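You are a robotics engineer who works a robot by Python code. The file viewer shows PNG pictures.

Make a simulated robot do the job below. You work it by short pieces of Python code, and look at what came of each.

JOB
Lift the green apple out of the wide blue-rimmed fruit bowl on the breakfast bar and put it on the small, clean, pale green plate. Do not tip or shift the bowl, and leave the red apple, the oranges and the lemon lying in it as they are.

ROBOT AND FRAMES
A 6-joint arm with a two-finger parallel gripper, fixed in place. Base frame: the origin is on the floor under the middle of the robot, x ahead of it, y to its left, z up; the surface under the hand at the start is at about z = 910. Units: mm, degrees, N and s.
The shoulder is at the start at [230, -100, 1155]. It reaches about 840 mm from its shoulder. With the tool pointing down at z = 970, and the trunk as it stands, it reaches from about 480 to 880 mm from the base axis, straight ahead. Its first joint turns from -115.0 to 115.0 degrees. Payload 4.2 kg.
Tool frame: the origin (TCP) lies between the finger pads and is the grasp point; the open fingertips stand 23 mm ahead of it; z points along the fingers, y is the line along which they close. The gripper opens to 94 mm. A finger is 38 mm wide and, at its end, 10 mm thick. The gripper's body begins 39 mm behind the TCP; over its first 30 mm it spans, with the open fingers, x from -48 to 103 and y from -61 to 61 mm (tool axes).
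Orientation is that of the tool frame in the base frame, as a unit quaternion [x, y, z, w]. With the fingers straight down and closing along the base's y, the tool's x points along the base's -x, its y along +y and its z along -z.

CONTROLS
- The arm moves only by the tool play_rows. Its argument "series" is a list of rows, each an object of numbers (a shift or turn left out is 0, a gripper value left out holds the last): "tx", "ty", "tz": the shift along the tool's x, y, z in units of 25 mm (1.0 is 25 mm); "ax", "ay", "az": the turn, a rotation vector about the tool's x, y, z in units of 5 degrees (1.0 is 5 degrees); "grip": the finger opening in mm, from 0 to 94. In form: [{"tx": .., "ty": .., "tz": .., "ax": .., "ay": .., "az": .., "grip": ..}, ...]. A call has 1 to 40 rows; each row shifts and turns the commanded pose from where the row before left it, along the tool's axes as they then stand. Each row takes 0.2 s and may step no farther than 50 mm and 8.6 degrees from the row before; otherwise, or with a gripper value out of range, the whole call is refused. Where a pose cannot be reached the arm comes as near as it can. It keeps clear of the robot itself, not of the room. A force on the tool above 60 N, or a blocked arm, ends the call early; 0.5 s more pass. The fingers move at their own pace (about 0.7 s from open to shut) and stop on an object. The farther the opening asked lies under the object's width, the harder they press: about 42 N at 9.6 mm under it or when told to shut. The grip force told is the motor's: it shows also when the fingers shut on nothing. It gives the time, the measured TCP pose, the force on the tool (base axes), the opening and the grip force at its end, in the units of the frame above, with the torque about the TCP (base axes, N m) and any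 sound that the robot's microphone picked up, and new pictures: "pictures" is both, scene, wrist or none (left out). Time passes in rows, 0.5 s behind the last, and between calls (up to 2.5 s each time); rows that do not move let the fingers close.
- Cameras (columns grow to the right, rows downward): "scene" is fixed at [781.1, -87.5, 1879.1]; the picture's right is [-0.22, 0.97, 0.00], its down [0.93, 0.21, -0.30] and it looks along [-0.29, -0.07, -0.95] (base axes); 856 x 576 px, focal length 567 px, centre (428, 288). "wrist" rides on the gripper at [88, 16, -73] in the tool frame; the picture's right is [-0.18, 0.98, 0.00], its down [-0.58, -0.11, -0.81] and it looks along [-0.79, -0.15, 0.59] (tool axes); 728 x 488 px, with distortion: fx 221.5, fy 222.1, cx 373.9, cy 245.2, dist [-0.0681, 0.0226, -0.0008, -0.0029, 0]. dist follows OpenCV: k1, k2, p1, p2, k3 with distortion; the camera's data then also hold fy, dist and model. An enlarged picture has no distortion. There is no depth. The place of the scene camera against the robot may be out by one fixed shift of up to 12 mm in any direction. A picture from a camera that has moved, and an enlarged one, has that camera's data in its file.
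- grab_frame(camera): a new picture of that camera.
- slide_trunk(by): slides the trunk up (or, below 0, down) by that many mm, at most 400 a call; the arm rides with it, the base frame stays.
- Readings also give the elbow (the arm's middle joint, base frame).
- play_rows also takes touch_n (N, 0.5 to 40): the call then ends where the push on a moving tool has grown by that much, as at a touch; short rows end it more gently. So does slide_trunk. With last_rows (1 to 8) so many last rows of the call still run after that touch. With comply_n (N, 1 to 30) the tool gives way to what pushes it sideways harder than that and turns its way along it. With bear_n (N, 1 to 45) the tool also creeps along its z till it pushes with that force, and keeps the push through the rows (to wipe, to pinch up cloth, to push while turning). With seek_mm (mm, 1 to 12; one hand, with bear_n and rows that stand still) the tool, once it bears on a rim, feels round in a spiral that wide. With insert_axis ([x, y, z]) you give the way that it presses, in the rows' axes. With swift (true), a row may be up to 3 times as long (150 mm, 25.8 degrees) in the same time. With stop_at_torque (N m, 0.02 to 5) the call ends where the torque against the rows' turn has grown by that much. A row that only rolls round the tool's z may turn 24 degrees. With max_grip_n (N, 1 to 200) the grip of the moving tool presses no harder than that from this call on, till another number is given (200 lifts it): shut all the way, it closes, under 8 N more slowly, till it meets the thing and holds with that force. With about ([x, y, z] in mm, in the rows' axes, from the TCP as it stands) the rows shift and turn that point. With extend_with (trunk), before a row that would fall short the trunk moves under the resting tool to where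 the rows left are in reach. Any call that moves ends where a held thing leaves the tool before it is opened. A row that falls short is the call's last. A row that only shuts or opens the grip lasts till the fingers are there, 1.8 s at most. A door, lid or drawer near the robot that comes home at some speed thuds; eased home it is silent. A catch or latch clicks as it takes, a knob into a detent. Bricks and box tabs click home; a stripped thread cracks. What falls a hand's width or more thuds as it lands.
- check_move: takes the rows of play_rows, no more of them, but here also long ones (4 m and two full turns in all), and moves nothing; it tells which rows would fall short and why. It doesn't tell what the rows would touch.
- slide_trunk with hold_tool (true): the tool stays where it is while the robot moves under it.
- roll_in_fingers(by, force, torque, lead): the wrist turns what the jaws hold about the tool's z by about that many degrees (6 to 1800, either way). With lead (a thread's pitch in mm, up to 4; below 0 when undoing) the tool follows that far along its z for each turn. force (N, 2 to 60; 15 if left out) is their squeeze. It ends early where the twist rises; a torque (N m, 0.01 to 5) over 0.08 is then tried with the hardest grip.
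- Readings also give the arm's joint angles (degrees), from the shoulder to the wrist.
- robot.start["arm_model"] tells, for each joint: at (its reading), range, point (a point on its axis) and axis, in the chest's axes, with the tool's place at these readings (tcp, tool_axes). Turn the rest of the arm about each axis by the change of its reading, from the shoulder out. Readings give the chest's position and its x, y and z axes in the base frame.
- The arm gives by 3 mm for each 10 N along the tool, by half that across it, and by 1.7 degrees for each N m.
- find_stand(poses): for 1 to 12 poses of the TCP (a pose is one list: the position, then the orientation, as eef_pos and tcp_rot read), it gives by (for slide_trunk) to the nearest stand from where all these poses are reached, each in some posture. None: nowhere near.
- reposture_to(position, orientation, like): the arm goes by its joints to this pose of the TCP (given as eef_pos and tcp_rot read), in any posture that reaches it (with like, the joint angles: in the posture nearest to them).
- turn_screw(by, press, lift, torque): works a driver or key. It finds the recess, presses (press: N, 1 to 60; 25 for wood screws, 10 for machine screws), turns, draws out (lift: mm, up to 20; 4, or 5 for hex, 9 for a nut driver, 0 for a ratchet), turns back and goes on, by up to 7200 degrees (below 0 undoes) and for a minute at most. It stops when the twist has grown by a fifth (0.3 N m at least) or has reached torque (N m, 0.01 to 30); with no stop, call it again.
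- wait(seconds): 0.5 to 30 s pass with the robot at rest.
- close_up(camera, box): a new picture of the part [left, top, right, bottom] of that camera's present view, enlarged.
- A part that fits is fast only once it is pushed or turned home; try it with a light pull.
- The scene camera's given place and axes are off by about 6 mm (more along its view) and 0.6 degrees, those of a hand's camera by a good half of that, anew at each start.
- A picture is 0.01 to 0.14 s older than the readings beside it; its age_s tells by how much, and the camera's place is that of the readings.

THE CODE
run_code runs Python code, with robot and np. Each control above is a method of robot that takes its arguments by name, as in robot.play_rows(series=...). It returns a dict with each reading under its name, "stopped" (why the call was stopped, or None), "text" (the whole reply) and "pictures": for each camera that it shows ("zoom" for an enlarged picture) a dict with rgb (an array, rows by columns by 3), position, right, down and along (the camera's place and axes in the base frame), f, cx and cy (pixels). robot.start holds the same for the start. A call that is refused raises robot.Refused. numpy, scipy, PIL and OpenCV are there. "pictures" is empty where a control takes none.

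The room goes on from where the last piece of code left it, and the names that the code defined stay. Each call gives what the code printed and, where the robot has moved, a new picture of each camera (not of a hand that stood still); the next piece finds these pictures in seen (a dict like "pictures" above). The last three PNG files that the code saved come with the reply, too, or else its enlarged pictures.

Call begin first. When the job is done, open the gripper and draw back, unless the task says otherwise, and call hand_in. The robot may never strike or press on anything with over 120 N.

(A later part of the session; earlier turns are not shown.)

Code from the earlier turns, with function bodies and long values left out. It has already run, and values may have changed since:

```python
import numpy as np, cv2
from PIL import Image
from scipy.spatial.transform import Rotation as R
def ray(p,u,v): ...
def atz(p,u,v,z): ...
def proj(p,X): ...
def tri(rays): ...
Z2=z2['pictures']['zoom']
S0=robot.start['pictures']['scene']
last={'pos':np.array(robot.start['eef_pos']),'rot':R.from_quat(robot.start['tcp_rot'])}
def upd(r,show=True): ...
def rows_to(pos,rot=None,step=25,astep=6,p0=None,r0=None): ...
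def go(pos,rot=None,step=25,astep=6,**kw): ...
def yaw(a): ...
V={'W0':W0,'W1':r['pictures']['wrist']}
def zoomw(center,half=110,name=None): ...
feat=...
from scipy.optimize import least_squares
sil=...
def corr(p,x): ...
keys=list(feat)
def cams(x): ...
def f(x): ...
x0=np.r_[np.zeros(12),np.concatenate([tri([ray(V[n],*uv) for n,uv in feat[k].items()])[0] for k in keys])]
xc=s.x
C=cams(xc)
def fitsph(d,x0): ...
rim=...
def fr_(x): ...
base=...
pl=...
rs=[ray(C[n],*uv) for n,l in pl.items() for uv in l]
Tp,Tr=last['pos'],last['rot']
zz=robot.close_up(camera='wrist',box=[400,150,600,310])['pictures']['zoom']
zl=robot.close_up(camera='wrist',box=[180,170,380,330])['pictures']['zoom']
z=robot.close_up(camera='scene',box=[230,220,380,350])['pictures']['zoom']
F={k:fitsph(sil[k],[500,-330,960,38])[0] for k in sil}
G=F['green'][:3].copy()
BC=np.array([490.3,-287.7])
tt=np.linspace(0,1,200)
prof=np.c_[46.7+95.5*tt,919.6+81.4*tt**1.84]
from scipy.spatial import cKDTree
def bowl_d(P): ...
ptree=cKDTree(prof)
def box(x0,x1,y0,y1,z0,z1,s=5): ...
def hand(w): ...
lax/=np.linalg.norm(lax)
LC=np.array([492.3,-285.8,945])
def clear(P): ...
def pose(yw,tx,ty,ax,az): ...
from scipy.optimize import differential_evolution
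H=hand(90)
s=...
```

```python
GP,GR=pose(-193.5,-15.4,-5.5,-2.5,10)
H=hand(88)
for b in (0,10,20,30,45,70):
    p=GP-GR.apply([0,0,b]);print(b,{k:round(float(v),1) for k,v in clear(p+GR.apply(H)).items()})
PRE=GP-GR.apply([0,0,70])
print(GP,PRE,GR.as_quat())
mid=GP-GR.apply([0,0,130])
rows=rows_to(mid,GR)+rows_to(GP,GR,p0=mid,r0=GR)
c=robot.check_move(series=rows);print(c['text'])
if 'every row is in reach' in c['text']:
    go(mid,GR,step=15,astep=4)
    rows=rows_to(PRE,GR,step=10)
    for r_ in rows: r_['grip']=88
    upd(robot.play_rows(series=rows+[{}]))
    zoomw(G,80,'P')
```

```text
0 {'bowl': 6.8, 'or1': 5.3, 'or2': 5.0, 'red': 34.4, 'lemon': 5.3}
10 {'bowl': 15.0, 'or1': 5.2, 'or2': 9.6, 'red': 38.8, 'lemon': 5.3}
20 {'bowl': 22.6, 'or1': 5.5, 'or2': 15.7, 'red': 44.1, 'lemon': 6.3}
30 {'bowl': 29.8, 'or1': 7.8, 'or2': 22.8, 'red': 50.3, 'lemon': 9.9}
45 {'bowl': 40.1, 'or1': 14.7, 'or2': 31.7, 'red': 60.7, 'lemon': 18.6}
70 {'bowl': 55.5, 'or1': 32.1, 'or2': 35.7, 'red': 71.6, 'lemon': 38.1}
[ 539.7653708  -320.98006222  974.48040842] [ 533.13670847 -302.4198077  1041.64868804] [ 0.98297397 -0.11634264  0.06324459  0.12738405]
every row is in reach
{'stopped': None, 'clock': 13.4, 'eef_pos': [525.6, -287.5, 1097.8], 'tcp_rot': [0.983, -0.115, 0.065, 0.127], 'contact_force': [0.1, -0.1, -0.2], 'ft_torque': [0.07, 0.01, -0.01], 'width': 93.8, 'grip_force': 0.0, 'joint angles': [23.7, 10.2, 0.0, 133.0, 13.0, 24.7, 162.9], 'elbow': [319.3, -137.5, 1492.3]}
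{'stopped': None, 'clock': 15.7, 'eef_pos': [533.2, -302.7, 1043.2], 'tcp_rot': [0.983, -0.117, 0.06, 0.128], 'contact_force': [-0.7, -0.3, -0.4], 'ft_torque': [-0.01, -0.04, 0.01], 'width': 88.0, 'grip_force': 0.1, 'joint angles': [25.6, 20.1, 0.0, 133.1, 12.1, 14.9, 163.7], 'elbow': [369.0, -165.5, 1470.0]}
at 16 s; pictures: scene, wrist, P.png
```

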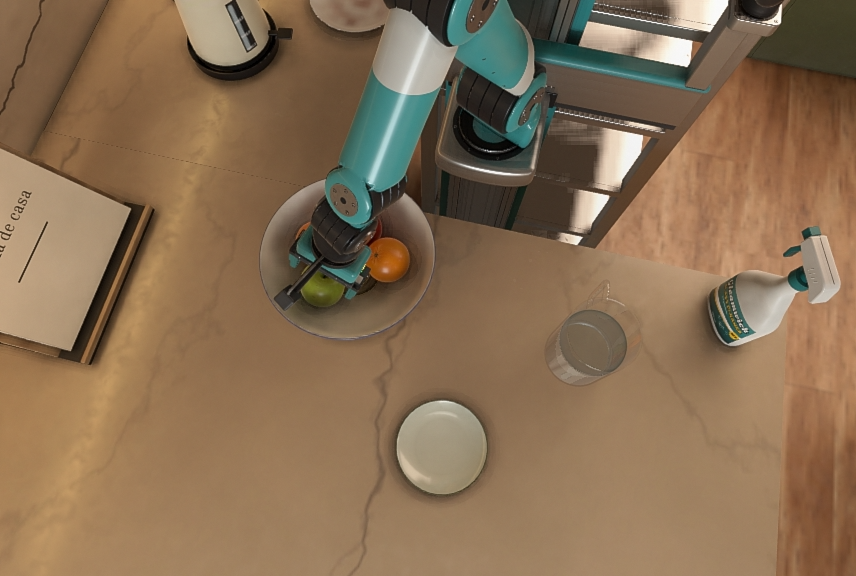

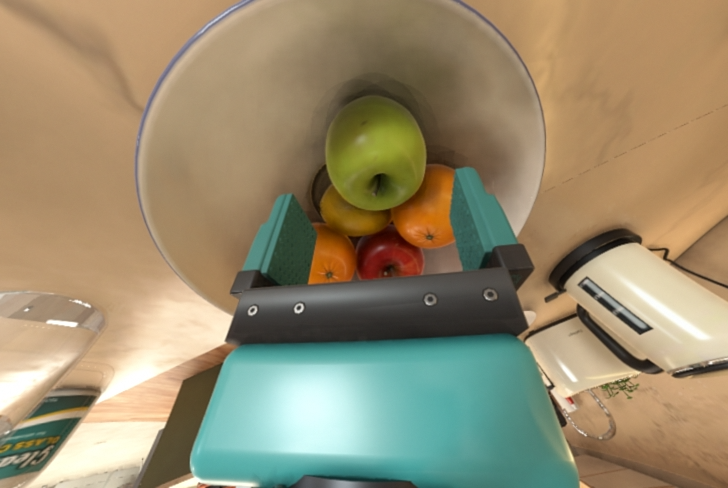

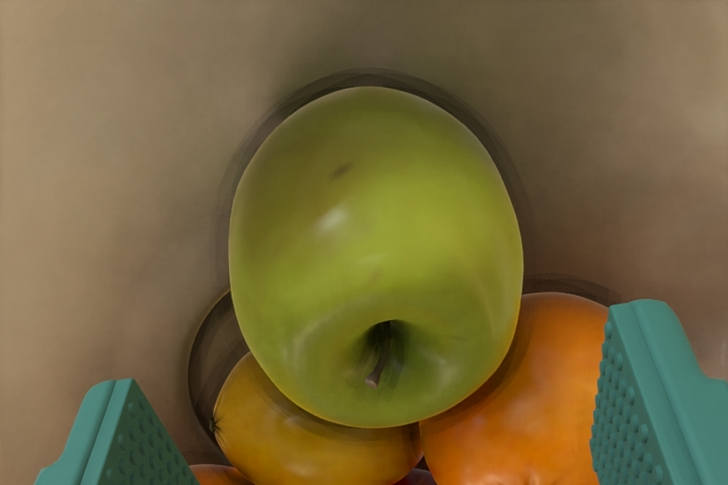

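```python
Pc=corr(V['P'],xc[:6])
pts=[(229,255),(238,185),(275,128),(325,95),(370,86),(425,100),(480,145),(512,205),(523,275),(512,340),(475,390),(425,419),(375,428),(320,417),(270,378),(240,325)]
rs=[ray(Pc,*uv) for uv in pts]
print([round(float(np.linalg.norm(np.cross(G-o,d))),1) for o,d in rs])
Gt=last['rot'].inv().apply(G-last['pos']);print('apple in tool',Gt.round(1))
ys=[last['rot'].inv().apply(o+d*((G-o)@d)-last['pos'])[1] for o,d in rs];print(min(ys),max(ys))
r=go(GP-GR.apply([0,0,28]),GR,step=5,touch_n=3)
zoomw(G,110,'Q')
print('apple in tool',last['rot'].inv().apply(G-last['pos']).round(1))
```

```text
[36.5, 37.7, 38.3, 38.7, 38.8, 38.1, 37.2, 37.1, 38.4, 40.8, 41.5, 41.3, 41.2, 40.8, 39.1, 37.5]
apple in tool [-2.3 -0.8 81.4]
-35.66813137381921 36.58374040023716
{'stopped': None, 'clock': 18.0, 'eef_pos': [540.7, -312.6, 1000.8], 'tcp_rot': [0.983, -0.117, 0.061, 0.128], 'contact_force': [0.4, -0.4, -0.7], 'ft_torque': [-0.02, -0.01, 0.0], 'width': 88.0, 'grip_force': 0.1, 'joint angles': [26.9, 27.7, 0.0, 131.9, 11.5, 8.4, 163.9], 'elbow': [405.2, -188.0, 1446.0]}
apple in tool [-5.5  1.8 37.4]
at 18 s; pictures: scene, wrist, Q.png
```

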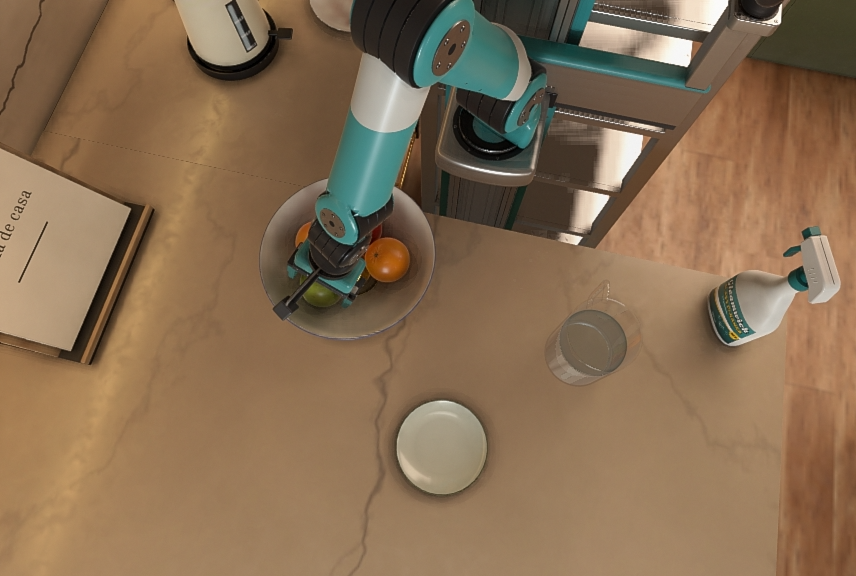

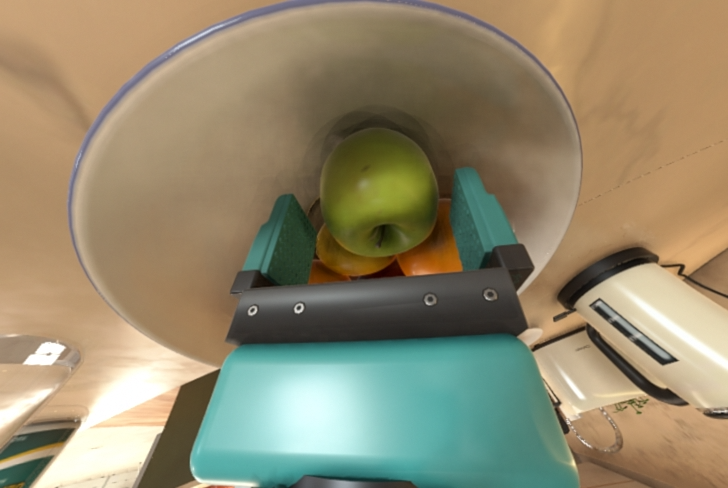

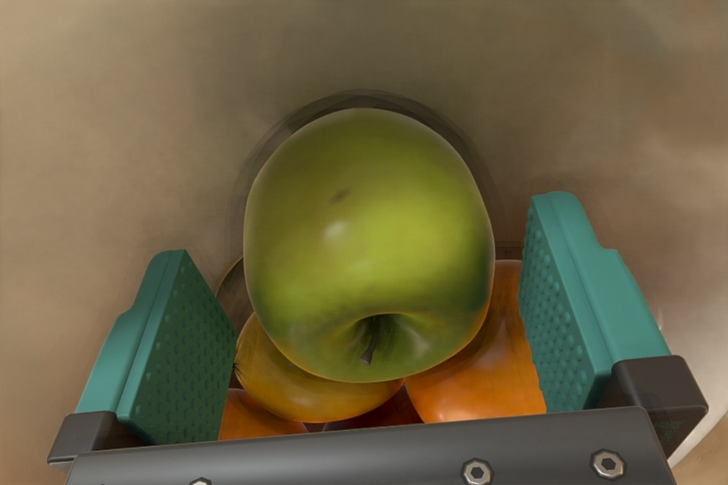

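```python
Qc=corr(V['Q'],xc[:6])
pts=[(244,245),(248,205),(246,285),(257,322),(495,260),(490,220),(490,300),(478,335)]
rs=[ray(Qc,*uv) for uv in pts]
ys=[last['rot'].inv().apply(o+d*((G-o)@d)-last['pos']).round(1) for o,d in rs];print(np.array(ys))
GP2=GP+GR.apply([0,0.8,0])
r=go(GP2-GR.apply([0,0,18]),GR,step=3,touch_n=3)
print('apple in tool',last['rot'].inv().apply(G-last['pos']).round(1), {k:round(float(v),1) for k,v in clear(last['pos']+last['rot'].apply(H)).items()})
```

```text
[[ 10.  -32.6  33.8]
 [ 18.2 -29.2  40.7]
 [  1.7 -34.   26. ]
 [ -6.5 -32.5  18.2]
 [ -4.9  38.8  29.6]
 [  3.5  38.2  37.2]
 [-12.9  36.4  21.6]
 [-19.3  32.   14.1]]
{'stopped': None, 'clock': 19.1, 'eef_pos': [534.8, -317.9, 990.6], 'tcp_rot': [0.983, -0.118, 0.065, 0.127], 'contact_force': [-0.4, -1.2, -0.9], 'ft_torque': [-0.04, 0.03, 0.01], 'width': 88.0, 'grip_force': 0.1, 'joint angles': [28.3, 29.2, 0.0, 132.5, 10.8, 5.8, 163.1], 'elbow': [407.2, -197.2, 1441.5]}
apple in tool [ 0.4 -2.1 26.8] {'bowl': 21.0, 'or1': 2.3, 'or2': 12.0, 'red': 39.7, 'lemon': 2.6}
at 19 s; pictures: scene, wrist
```

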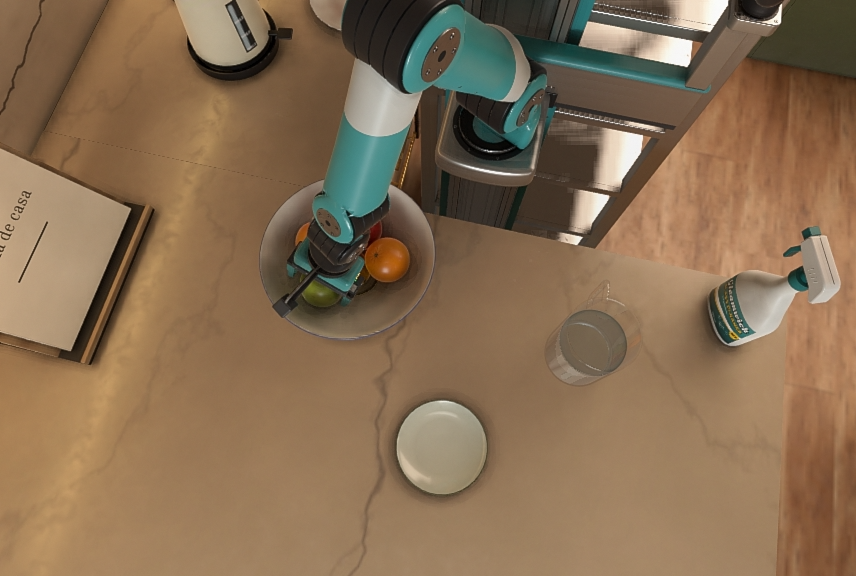

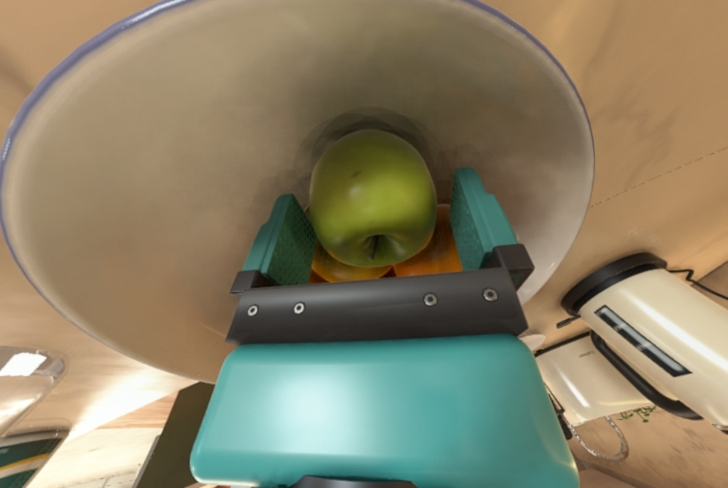

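```python
def st(): print('apple in tool',last['rot'].inv().apply(G-last['pos']).round(1), {k:round(float(v),1) for k,v in clear(last['pos']+last['rot'].apply(H)).items()})
upd(robot.wait(seconds=1));st()
e=last['rot'].inv().apply(GP2-last['pos']);print(e)
upd(robot.play_rows(series=[dict(tx=e[0]/25/2,ty=e[1]/25/2)]*2+[{},{}]));st()
upd(robot.wait(seconds=1));st()
```

```text
{'stopped': None, 'clock': 20.1, 'eef_pos': [534.8, -317.9, 990.8], 'tcp_rot': [0.983, -0.118, 0.065, 0.127], 'contact_force': [0.5, -0.5, 0.3], 'ft_torque': [0.04, 0.01, -0.04], 'width': 88.0, 'grip_force': 0.1, 'joint angles': [28.2, 29.1, 0.0, 132.5, 10.8, 5.8, 163.2], 'elbow': [407.2, -197.2, 1441.5]}
apple in tool [ 0.3 -2.1 26.9] {'bowl': 21.1, 'or1': 2.4, 'or2': 12.2, 'red': 39.9, 'lemon': 2.7}
[ 2.87839573 -1.36035312 16.95611544]
{'stopped': None, 'clock': 21.0, 'eef_pos': [538.9, -318.4, 990.9], 'tcp_rot': [0.983, -0.118, 0.065, 0.127], 'contact_force': [0.6, 0.3, -0.3], 'ft_torque': [0.02, 0.03, -0.01], 'width': 88.0, 'grip_force': 0.0, 'joint angles': [27.8, 29.4, 0.0, 132.0, 10.9, 6.2, 163.5], 'elbow': [411.2, -194.5, 1439.9]}
apple in tool [-3.7 -1.6 26.5] {'bowl': 19.2, 'or1': 6.4, 'or2': 14.7, 'red': 43.0, 'lemon': 6.6}
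{'stopped': None, 'clock': 22.0, 'eef_pos': [538.9, -318.3, 990.9], 'tcp_rot': [0.983, -0.118, 0.065, 0.127], 'contact_force': [-0.7, 0.0, -0.9], 'ft_torque': [-0.01, -0.01, -0.01], 'width': 88.0, 'grip_force': 0.1, 'joint angles': [27.8, 29.4, 0.0, 132.0, 10.9, 6.1, 163.5], 'elbow': [411.2, -194.5, 1439.9]}
apple in tool [-3.7 -1.5 26.5] {'bowl': 19.3, 'or1': 6.3, 'or2': 14.7, 'red': 43.0, 'lemon': 6.6}
at 22 s; pictures: scene, wrist
```

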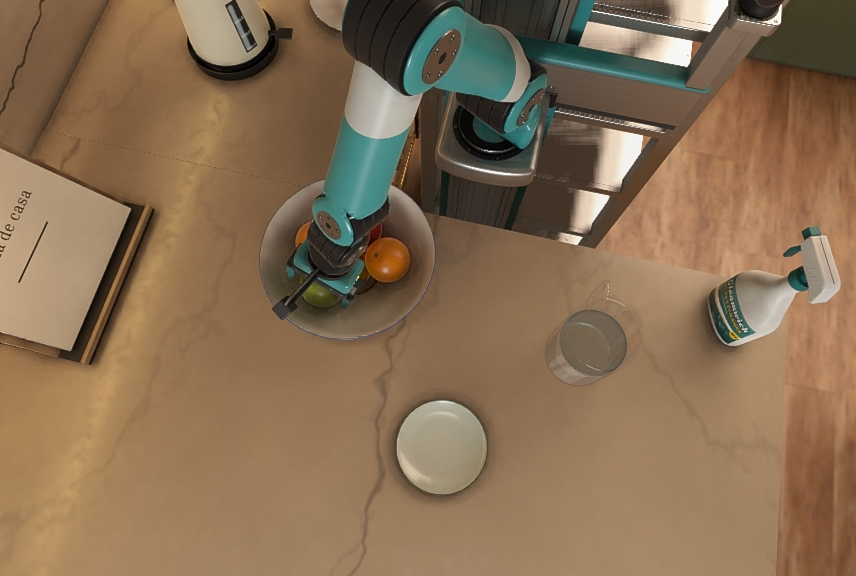

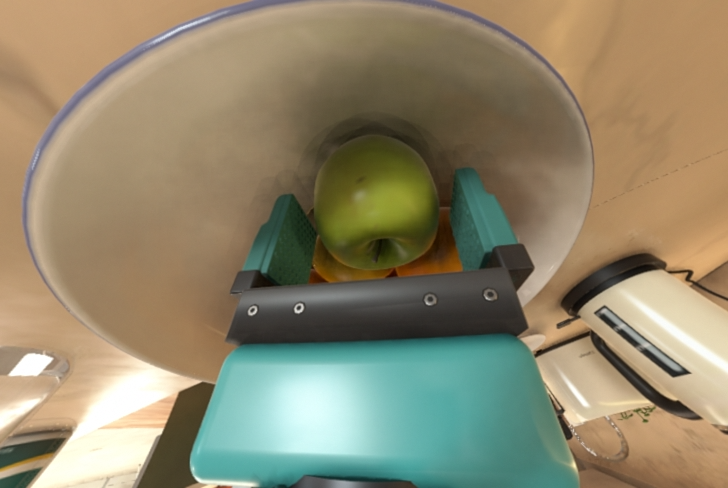

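```python
upd(robot.play_rows(series=[dict(tz=3/25)]*5+[{}],touch_n=3));st()
zoomw(G,120,'R')
```

```text
{'stopped': None, 'clock': 23.4, 'eef_pos': [539.8, -321.2, 976.4], 'tcp_rot': [0.983, -0.118, 0.065, 0.127], 'contact_force': [-0.5, 0.2, -0.5], 'ft_torque': [-0.01, 0.02, 0.01], 'width': 88.0, 'grip_force': 0.0, 'joint angles': [28.4, 31.9, 0.0, 131.3, 10.7, 4.2, 163.3], 'elbow': [420.7, -203.7, 1434.0]}
apple in tool [-2.9 -0.6 11.8] {'bowl': 7.9, 'or1': 5.5, 'or2': 6.2, 'red': 35.3, 'lemon': 5.8}
at 23 s; pictures: scene, wrist, R.png
```

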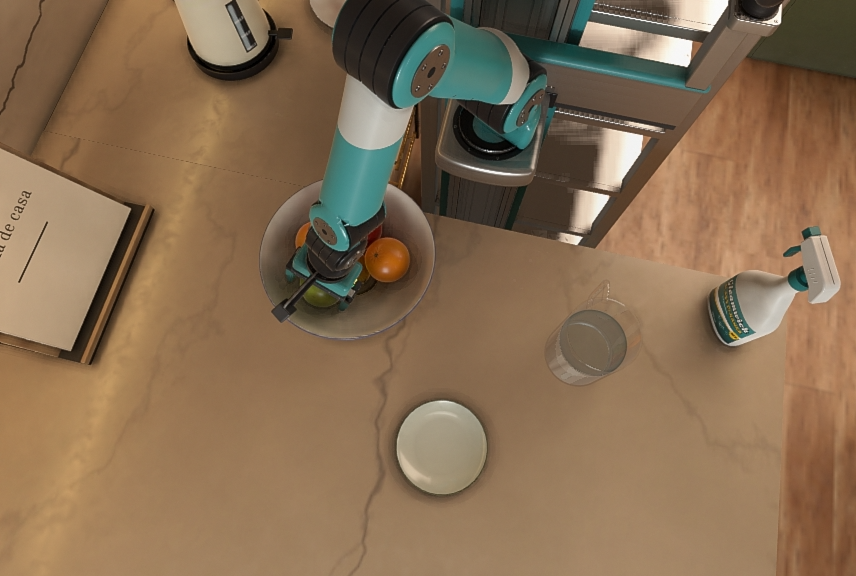

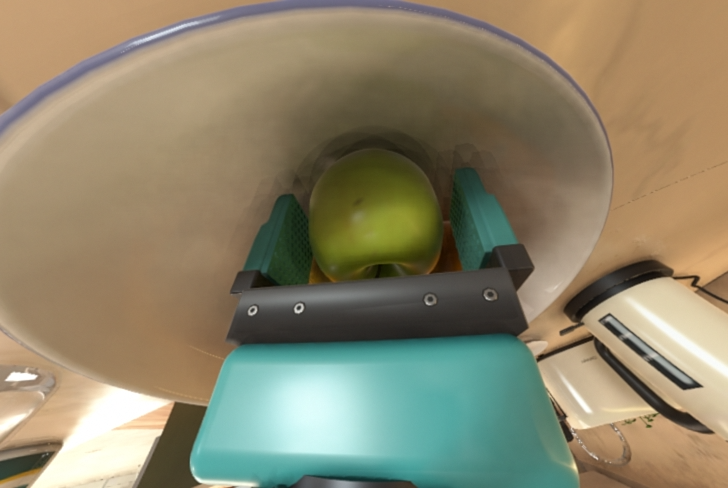

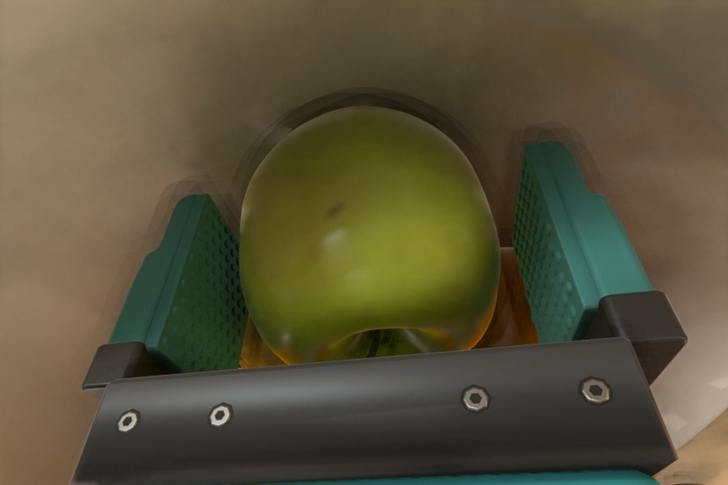

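```python
upd(robot.play_rows(series=[dict(grip=0),{},{},{}],max_grip_n=15));st()
print(last['r']['text'])
zoomw(G,120,'S')
```

```text
{'stopped': None, 'clock': 25.6, 'eef_pos': [540.0, -321.0, 976.5], 'tcp_rot': [0.983, -0.118, 0.065, 0.127], 'contact_force': [-0.5, 0.8, 0.6], 'ft_torque': [0.01, 0.03, 0.02], 'width': 71.7, 'grip_force': 12.3, 'joint angles': [28.4, 31.9, 0.0, 131.3, 10.7, 4.2, 163.3], 'elbow': [421.2, -202.8, 1433.3]}
apple in tool [-3.1 -0.4 11.9] {'bowl': 8.0, 'or1': 5.7, 'or2': 6.3, 'red': 35.5, 'lemon': 6.0}
clock: 25.6
eef_pos: [540.0, -321.0, 976.5]
tcp_rot: [0.983, -0.118, 0.065, 0.127]
contact_force: [-0.5, 0.8, 0.6]
mean force: [-0.16, 0.42, 0.09]
ft_torque: [0.01, 0.03, 0.02]
width: 71.7
grip_force: 12.3
joint angles: [28.4, 31.9, 0.0, 131.3, 10.7, 4.2, 163.3]
elbow: [421.2, -202.8, 1433.3]
joints allow a turn about the tool's z of: [10.0, -330.0]
trunk travel left (down, up): [-750.0, 240.0]
chest position: [228.9, -0.4, 1154.5]
chest axes: [[1.0, 0.0, 0.0], [0.0, 1.0, 0.0001], [0.0, -0.0001, 1.0]]
at 26 s; pictures: scene, wrist, S.png
```

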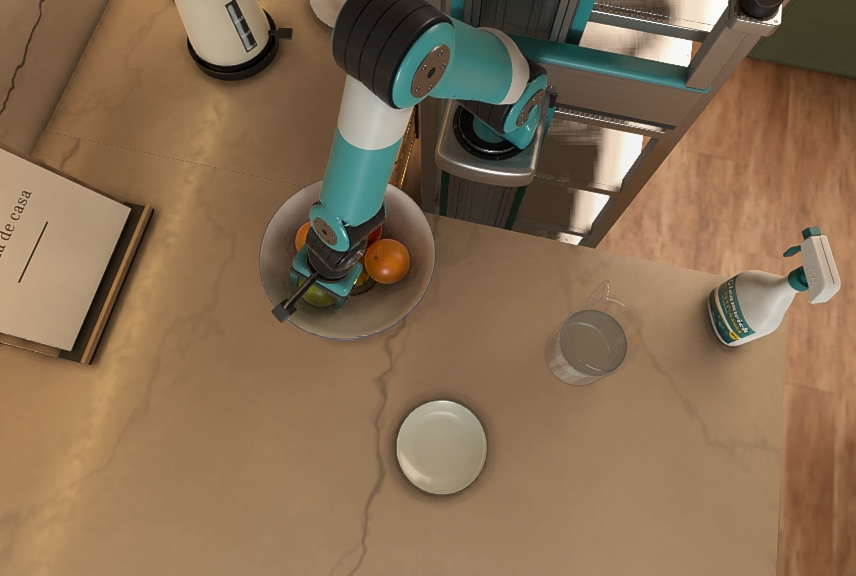

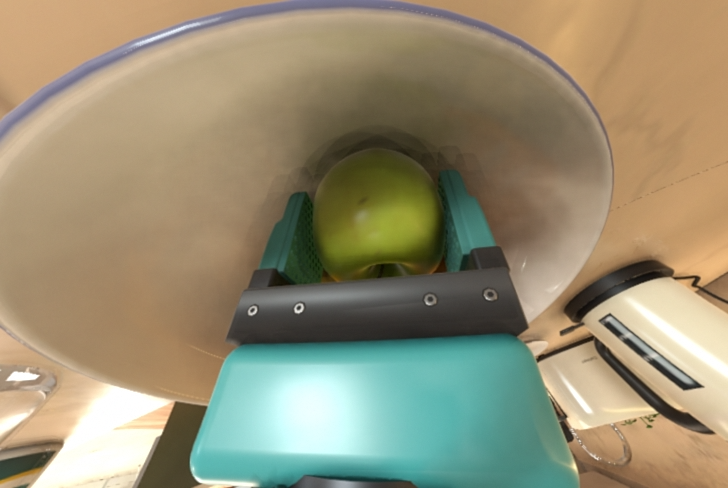

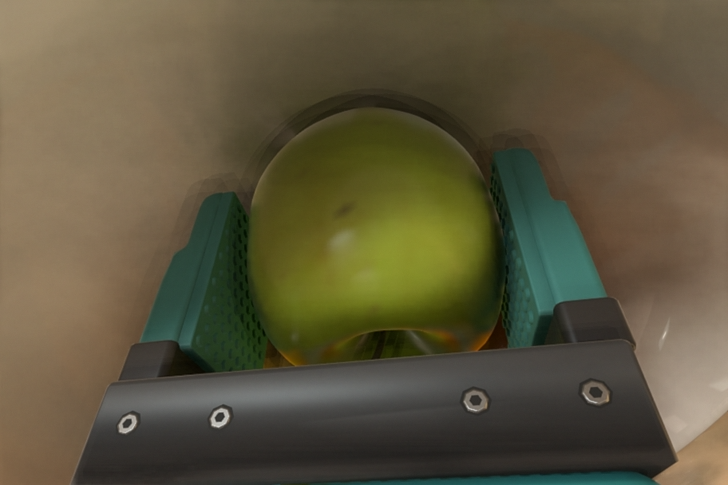

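```python
GRASP=(last['pos'].copy(),last['rot'])
go(last['pos']+np.array([5,0,20]),None,step=1.2)
print(last['r']['text'])
zoomw(G,120,'T')
z=robot.close_up(camera='scene',box=[248,165,448,350])['pictures']['zoom'];Image.fromarray(z['rgb']).save('sb.png')
```

```text
{'stopped': None, 'clock': 29.5, 'eef_pos': [545.0, -322.2, 996.8], 'tcp_rot': [0.983, -0.118, 0.065, 0.126], 'contact_force': [0.7, 0.0, -1.9], 'ft_torque': [0.02, 0.03, 0.03], 'width': 71.7, 'grip_force': 12.4, 'joint angles': [28.1, 29.1, 0.0, 130.3, 10.8, 8.0, 162.9], 'elbow': [406.3, -194.1, 1443.1]}
clock: 29.5
eef_pos: [545.0, -322.2, 996.8]
tcp_rot: [0.983, -0.118, 0.065, 0.126]
contact_force: [0.7, 0.0, -1.9]
ft_torque: [0.02, 0.03, 0.03]
width: 71.7
grip_force: 12.4
joint angles: [28.1, 29.1, 0.0, 130.3, 10.8, 8.0, 162.9]
elbow: [406.3, -194.1, 1443.1]
joints allow a turn about the tool's z of: [10.0, -330.0]
trunk travel left (down, up): [-750.0, 240.0]
chest position: [229.0, -0.4, 1154.5]
chest axes: [[1.0, 0.0, -0.0001], [0.0, 1.0, 0.0001], [0.0001, -0.0001, 1.0]]
at 29 s; pictures: scene, wrist, T.png, sb.png
```

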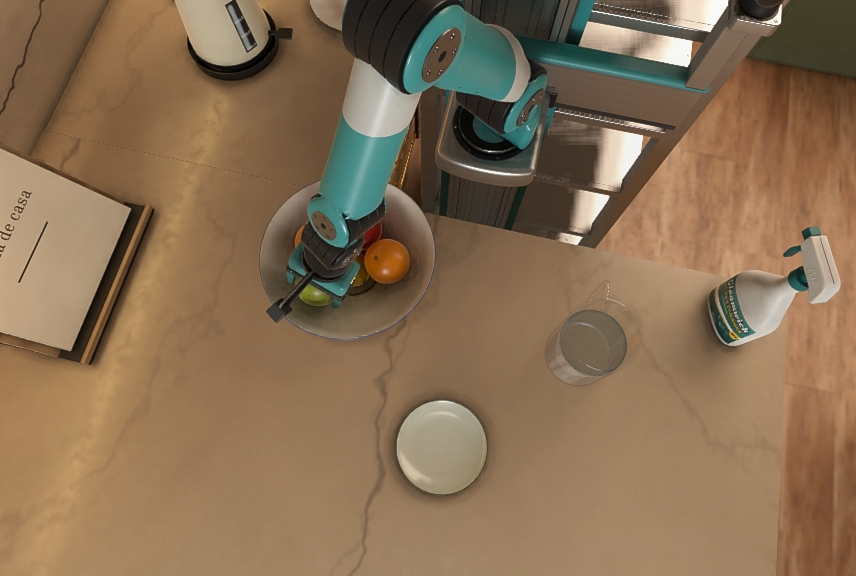

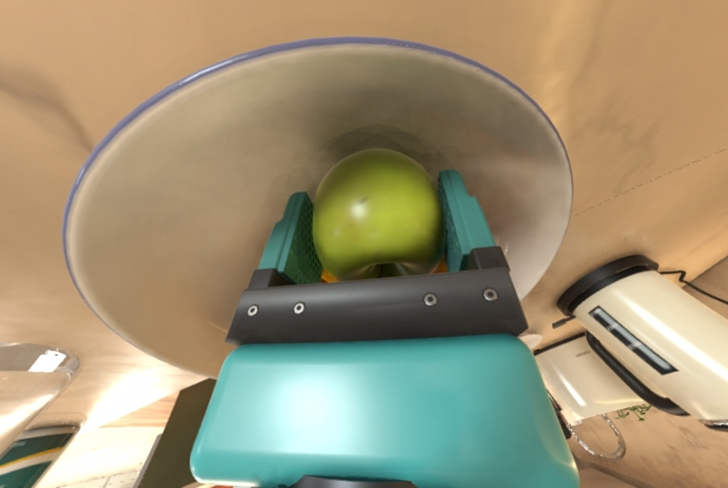

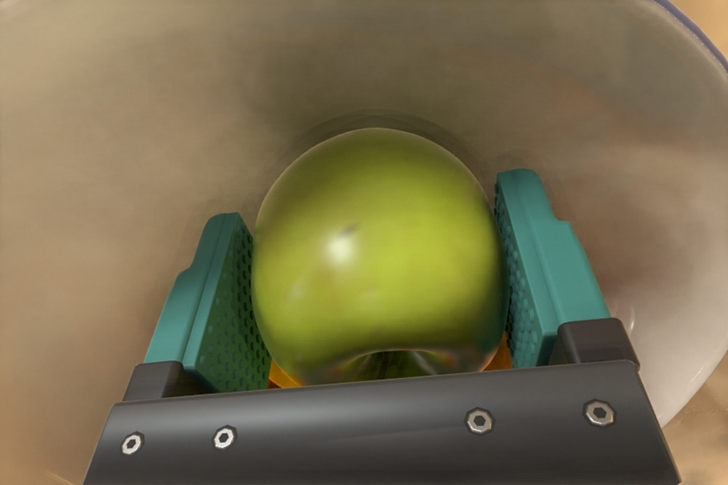

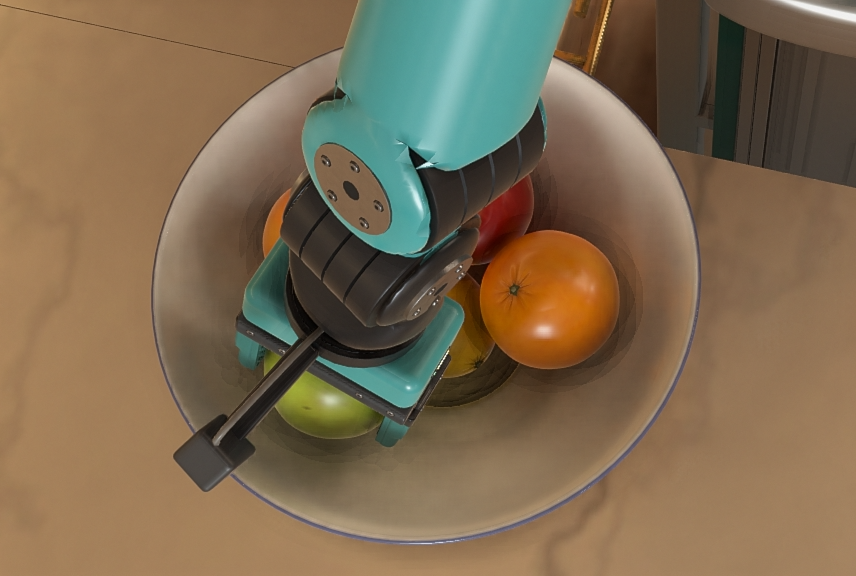

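```python
p0=last['pos'].copy()
rows=rows_to(p0+[5,0,25],None,step=2.5)+rows_to(p0+[10,0,110],None,step=8,p0=p0+[5,0,25])
upd(robot.play_rows(series=rows))
stem=np.array([529.1,-310.6,995.7]); 
z=robot.close_up(camera='scene',box=[248,165,448,350])['pictures']['zoom'];Image.fromarray(z['rgb']).save('sb.png')
print(tri([ray(C[n],*uv) for n,uv in {'A':(356,336),'D':(405,306),'Z1':(355,347)}.items()]))
print(GRASP[1].inv().apply(stem-G))
```

```text
{'stopped': None, 'clock': 34.3, 'eef_pos': [554.4, -320.1, 1105.8], 'tcp_rot': [0.983, -0.118, 0.065, 0.126], 'contact_force': [0.4, -0.5, -1.7], 'ft_torque': [0.02, -0.01, -0.01], 'width': 71.7, 'grip_force': 12.0, 'joint angles': [26.8, 14.3, 0.0, 124.7, 12.5, 28.2, 159.7], 'elbow': [334.7, -154.2, 1483.3]}
(array([ 531.57334511, -318.28286259,  983.10806543]), [np.float64(0.8687248846422024), np.float64(0.6453098672642277), np.float64(0.7517584438118592)])
[ -6.63881119  -2.15688754 -34.14094349]
at 34 s; pictures: scene, wrist, sb.png
```

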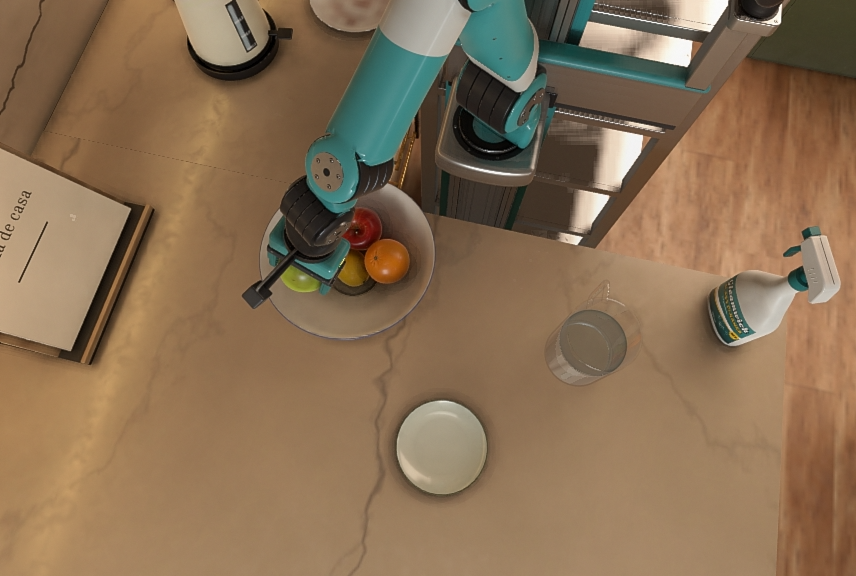

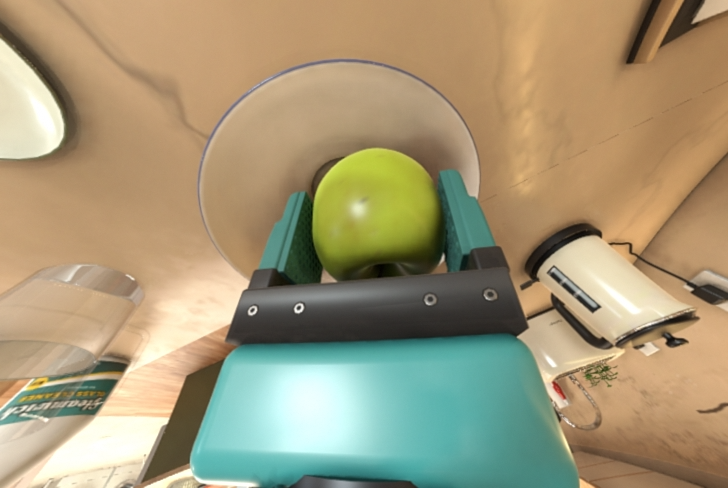

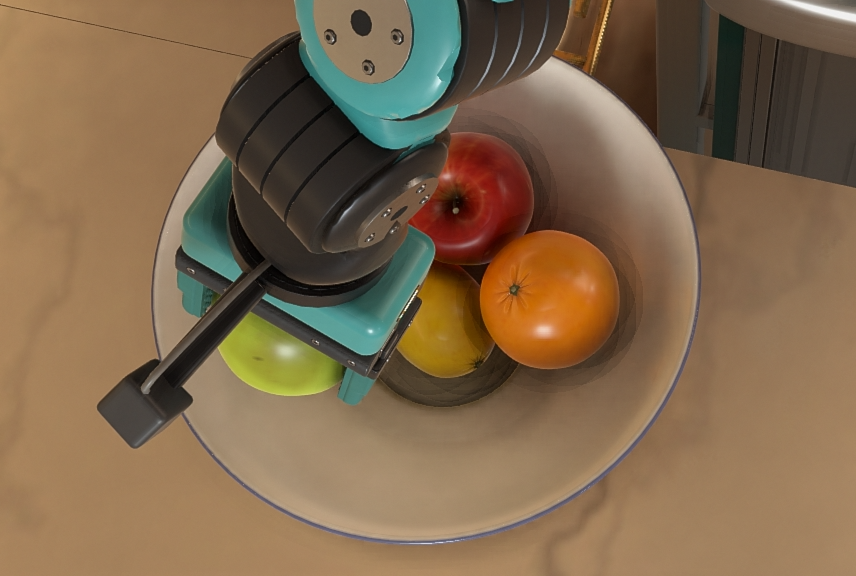

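```python
a=np.array([-0.30,0.28,0.91]);a/=np.linalg.norm(a)
at=GRASP[1].inv().apply(a);print(at)
Gt=GRASP[1].inv().apply(G-GRASP[0]);Gt[1]=0;print(Gt)
r0=yaw(-170);v=r0.apply(at);ax=np.cross(v,[0,0,1]);PR=R.from_rotvec(ax/np.linalg.norm(ax)*np.arccos(v[2]))*r0
PL=np.array([750.4,-66.4])
def tcp_for(z): return np.r_[PL,z]-PR.apply(Gt)
rows=rows_to(tcp_for(1090),PR,step=14,astep=3)
c=robot.check_move(series=rows+rows_to(tcp_for(945),PR,step=50,p0=tcp_for(1090),r0=PR));print(c['text'])
if 'every row is in reach' in c['text']:
    upd(robot.play_rows(series=rows))
    z=robot.close_up(camera='scene',box=[248,165,448,350])['pictures']['zoom'];Image.fromarray(z['rgb']).save('sb.png')
```

```text
[-0.20629569  0.02450059 -0.97818291]
[-3.07815219  0.         11.90181527]
every row is in reach
{'stopped': None, 'clock': 39.6, 'eef_pos': [755.1, -65.0, 1099.7], 'tcp_rot': [0.991, 0.089, -0.1, 0.024], 'contact_force': [0.3, 0.6, -1.4], 'ft_torque': [-0.02, 0.0, 0.01], 'width': 71.7, 'grip_force': 11.5, 'joint angles': [-6.2, 43.9, 0.0, 73.0, 9.5, 74.5, 166.9], 'elbow': [498.8, -74.4, 1384.0]}
at 40 s; pictures: scene, wrist, sb.png
```

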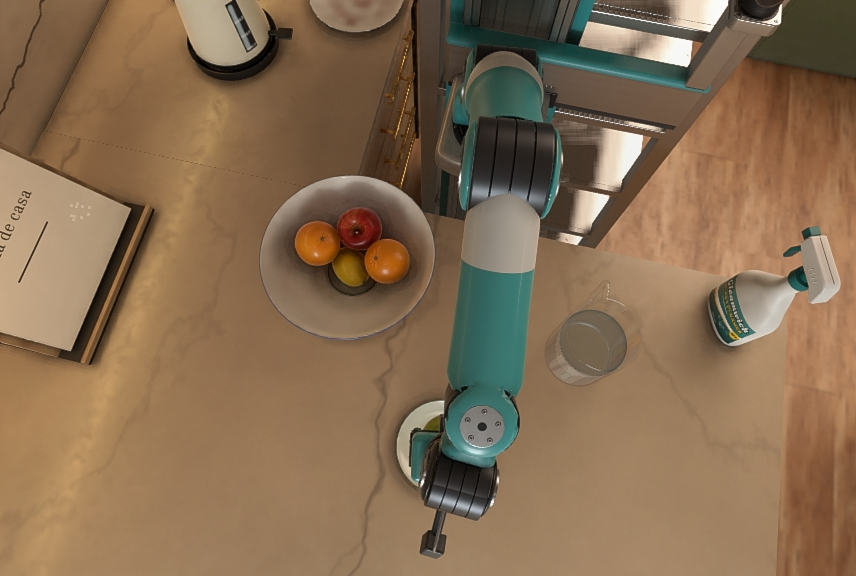

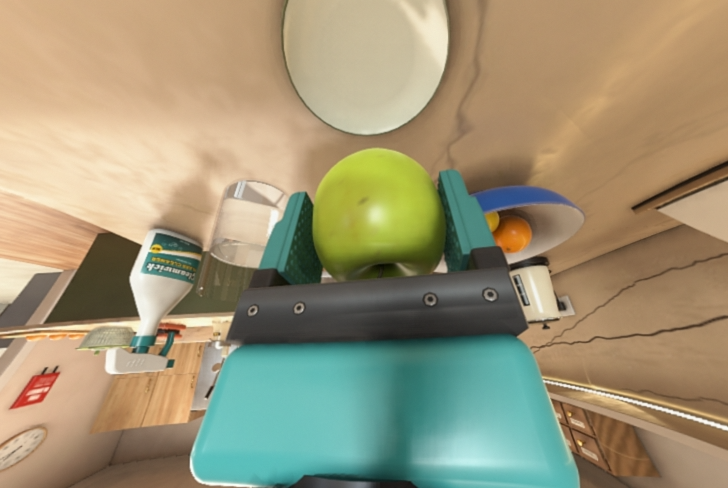

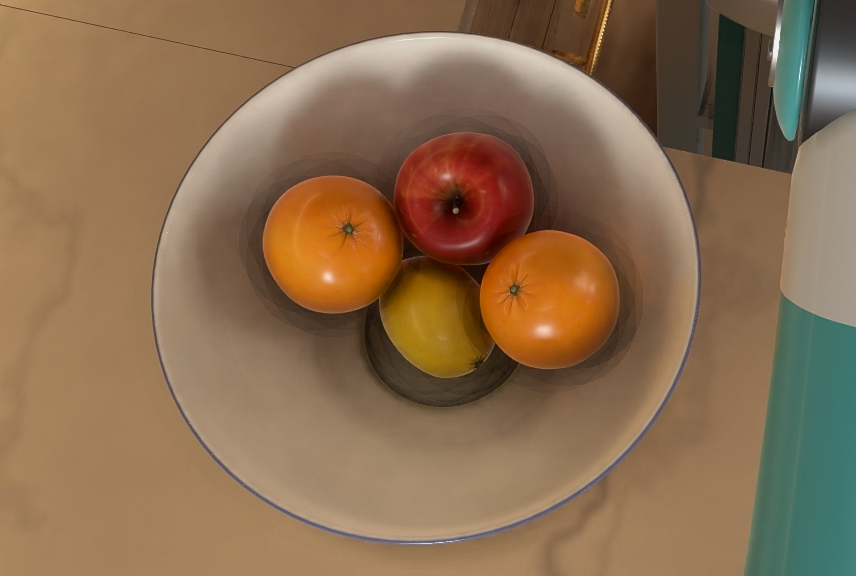

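```python
C['PW']=corr(seen['wrist'],xc[:6])
pl2={'Z2':pl['Z2'],'PW':[(282,35),(291,80),(322,120),(365,135),(410,120),(440,82),(450,35)]}
rs=[ray(C[n],*uv) for n,l in pl2.items() for uv in l]
s=least_squares(fr_,[750,-70,925,75]);print('plate',s.x.round(1),s.fun.round(1))
PL=s.x[:2]
go(tcp_for(975),PR,step=10)
print(last['pos']+last['rot'].apply(Gt))
upd(robot.wait(seconds=1));print(last['r']['text'])
```

```text
plate [750.5 -67.4 919.2  74.9] [ 0.1  0.1 -0.2  0.2  0.   0.1 -0.4  0.7 -0.3  0.   0.2  0.7 -0.5 -0.6
 -0.2]
{'stopped': None, 'clock': 42.3, 'eef_pos': [754.4, -65.7, 986.4], 'tcp_rot': [0.991, 0.088, -0.101, 0.022], 'contact_force': [-0.3, 0.9, -1.2], 'ft_torque': [-0.03, 0.0, -0.01], 'width': 71.7, 'grip_force': 12.5, 'joint angles': [-5.2, 53.4, 0.0, 77.3, 4.9, 60.8, 171.0], 'elbow': [530.9, -71.7, 1333.7]}
[749.097012   -66.95309403 975.38018597]
{'stopped': None, 'clock': 43.3, 'eef_pos': [754.2, -65.7, 986.7], 'tcp_rot': [0.991, 0.088, -0.101, 0.022], 'contact_force': [-0.2, -0.4, -2.0], 'ft_torque': [0.04, 0.01, 0.0], 'width': 71.7, 'grip_force': 12.3, 'joint angles': [-5.2, 53.4, 0.0, 77.4, 4.9, 60.8, 171.0], 'elbow': [530.9, -71.7, 1333.7]}
clock: 43.3
eef_pos: [754.2, -65.7, 986.7]
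tcp_rot: [0.991, 0.088, -0.101, 0.022]
contact_force: [-0.2, -0.4, -2.0]
mean force: [-0.09, 0.03, -1.72]
ft_torque: [0.04, 0.01, 0.0]
width: 71.7
grip_force: 12.3
joint angles: [-5.2, 53.4, 0.0, 77.4, 4.9, 60.8, 171.0]
elbow: [530.9, -71.7, 1333.7]
trunk travel left (down, up): [-750.0, 240.0]
chest position: [229.0, -0.4, 1154.5]
chest axes: [[1.0, 0.0, -0.0001], [0.0, 1.0, 0.0001], [0.0001, -0.0001, 1.0]]
at 43 s; pictures: scene, wrist
```

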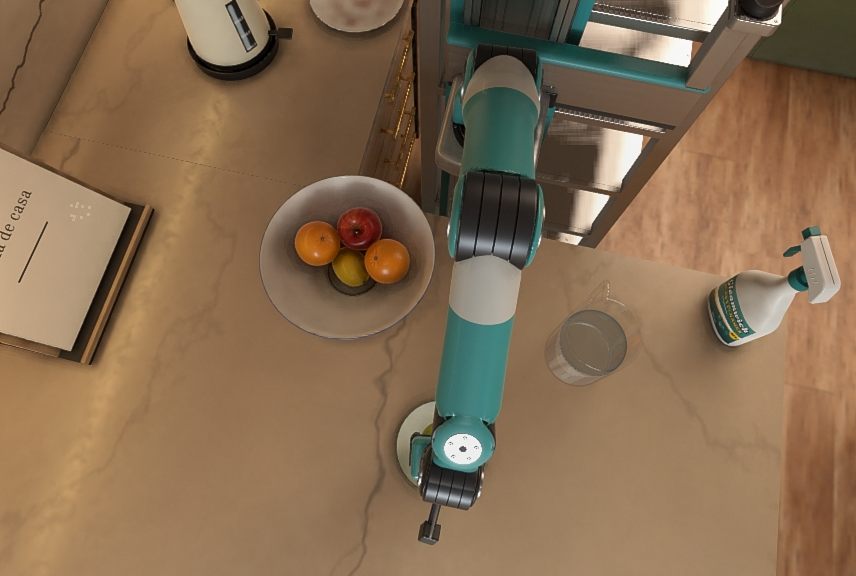

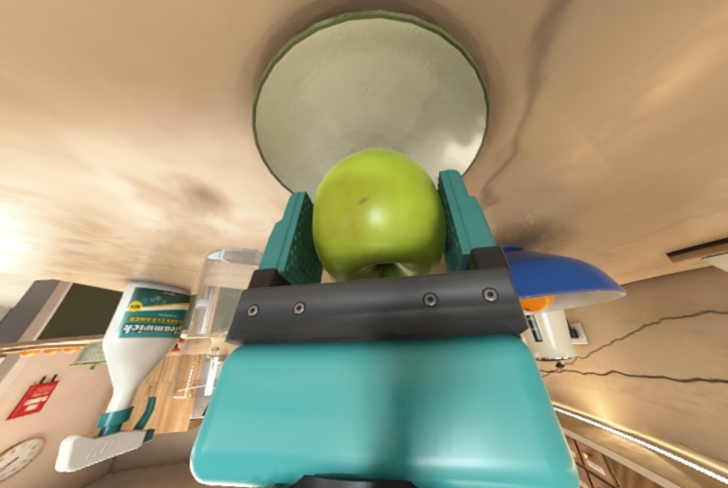

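```python
PR=R.from_euler('z',15,degrees=True)*PR
go(tcp_for(965),PR,step=3,astep=2.5)
r=go(last['pos']+[0,0,-28],None,step=1,touch_n=2.5)
print(r['text']);print(last['pos']+last['rot'].apply(Gt))
upd(robot.wait(seconds=1));print(last['r']['text'])
```

```text
{'stopped': None, 'clock': 44.8, 'eef_pos': [755.0, -65.7, 977.3], 'tcp_rot': [0.971, 0.214, -0.102, 0.034], 'contact_force': [0.2, 0.1, -1.9], 'ft_torque': [0.05, -0.01, -0.01], 'width': 71.7, 'grip_force': 11.8, 'joint angles': [-6.8, 54.4, 0.0, 77.4, 9.6, 59.2, 154.2], 'elbow': [535.9, -65.3, 1325.2]}
{'stopped': "stopped in row 22: the force on the tool changed by as much as was asked; the commanded pose now lies on the row's line, as far along as the tool got", 'clock': 49.8, 'eef_pos': [757.7, -64.8, 955.9], 'tcp_rot': [0.971, 0.213, -0.103, 0.034], 'contact_force': [-0.5, 0.4, -0.9], 'ft_torque': [0.01, -0.04, 0.0], 'width': 71.7, 'grip_force': 12.2, 'joint angles': [-6.8, 56.8, 0.0, 76.7, 9.2, 57.5, 154.7], 'elbow': [540.4, -62.3, 1318.0]}
clock: 49.8
eef_pos: [757.7, -64.8, 955.9]
tcp_rot: [0.971, 0.213, -0.103, 0.034]
contact_force: [-0.5, 0.4, -0.9]
ft_torque: [0.01, -0.04, 0.0]
width: 71.7
grip_force: 12.2
joint angles: [-6.8, 56.8, 0.0, 76.7, 9.2, 57.5, 154.7]
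elbow: [540.4, -62.3, 1318.0]
joints allow a turn about the tool's z of: [10.0, -320.0]
trunk travel left (down, up): [-750.0, 240.0]
chest position: [229.0, -0.4, 1154.5]
chest axes: [[1.0, 0.0, -0.0001], [0.0, 1.0, 0.0001], [0.0001, -0.0001, 1.0]]
stopped in row 22: the force on the tool changed by as much as was asked; the commanded pose now lies on the row's line, as far along as the tool got
[752.75813222 -67.35985087 944.93855238]
{'stopped': None, 'clock': 50.8, 'eef_pos': [757.7, -64.8, 956.0], 'tcp_rot': [0.971, 0.213, -0.102, 0.033], 'contact_force': [0.1, -0.6, -2.0], 'ft_torque': [0.01, 0.0, -0.01], 'width': 71.7, 'grip_force': 12.7, 'joint angles': [-6.8, 56.8, 0.0, 76.7, 9.2, 57.5, 154.8], 'elbow': [540.4, -62.3, 1318.0]}
clock: 50.8
eef_pos: [757.7, -64.8, 956.0]
tcp_rot: [0.971, 0.213, -0.102, 0.033]
contact_force: [0.1, -0.6, -2.0]
mean force: [0.03, 0.12, -1.71]
ft_torque: [0.01, 0.0, -0.01]
width: 71.7
grip_force: 12.7
joint angles: [-6.8, 56.8, 0.0, 76.7, 9.2, 57.5, 154.8]
elbow: [540.4, -62.3, 1318.0]
trunk travel left (down, up): [-750.0, 240.0]
chest position: [229.0, -0.4, 1154.5]
chest axes: [[1.0, 0.0, -0.0001], [0.0, 1.0, 0.0001], [0.0001, -0.0001, 1.0]]
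at 51 s; pictures: scene, wrist
```

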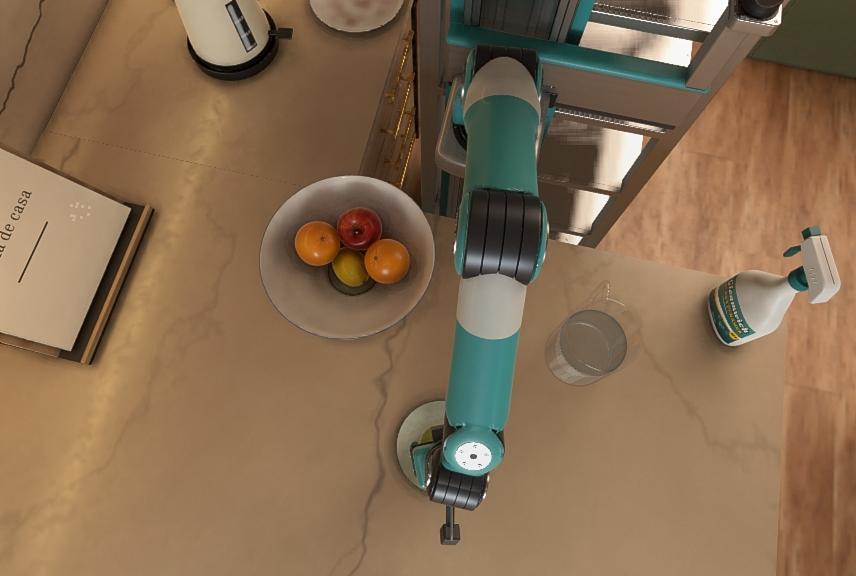

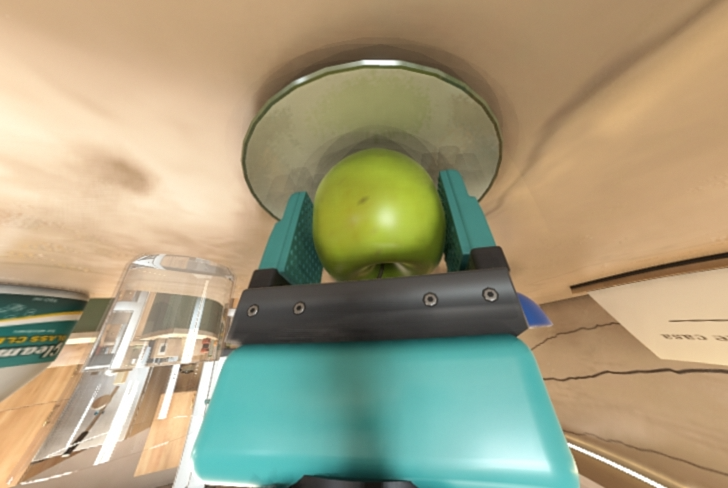

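```python
for i in range(6):
    t=last['rot'].inv().apply([0,0,-0.5])/25
    robot.play_rows(series=[dict(tx=float(t[0]),ty=float(t[1]),tz=float(t[2]))])
    r=upd(robot.wait(seconds=0.8),False);print(r['eef_pos'],r['mean force'],r['width'])
    if r['mean force'][2]>-0.3: break
```

```text
[757.0, -66.9, 955.8] [0.01, -0.02, -1.75] 71.7
[757.5, -64.7, 955.7] [0.2, -0.18, -1.53] 71.7
[757.5, -64.7, 955.6] [-0.5, 0.34, -0.05] 71.7
at 55 s; pictures: scene, wrist
```

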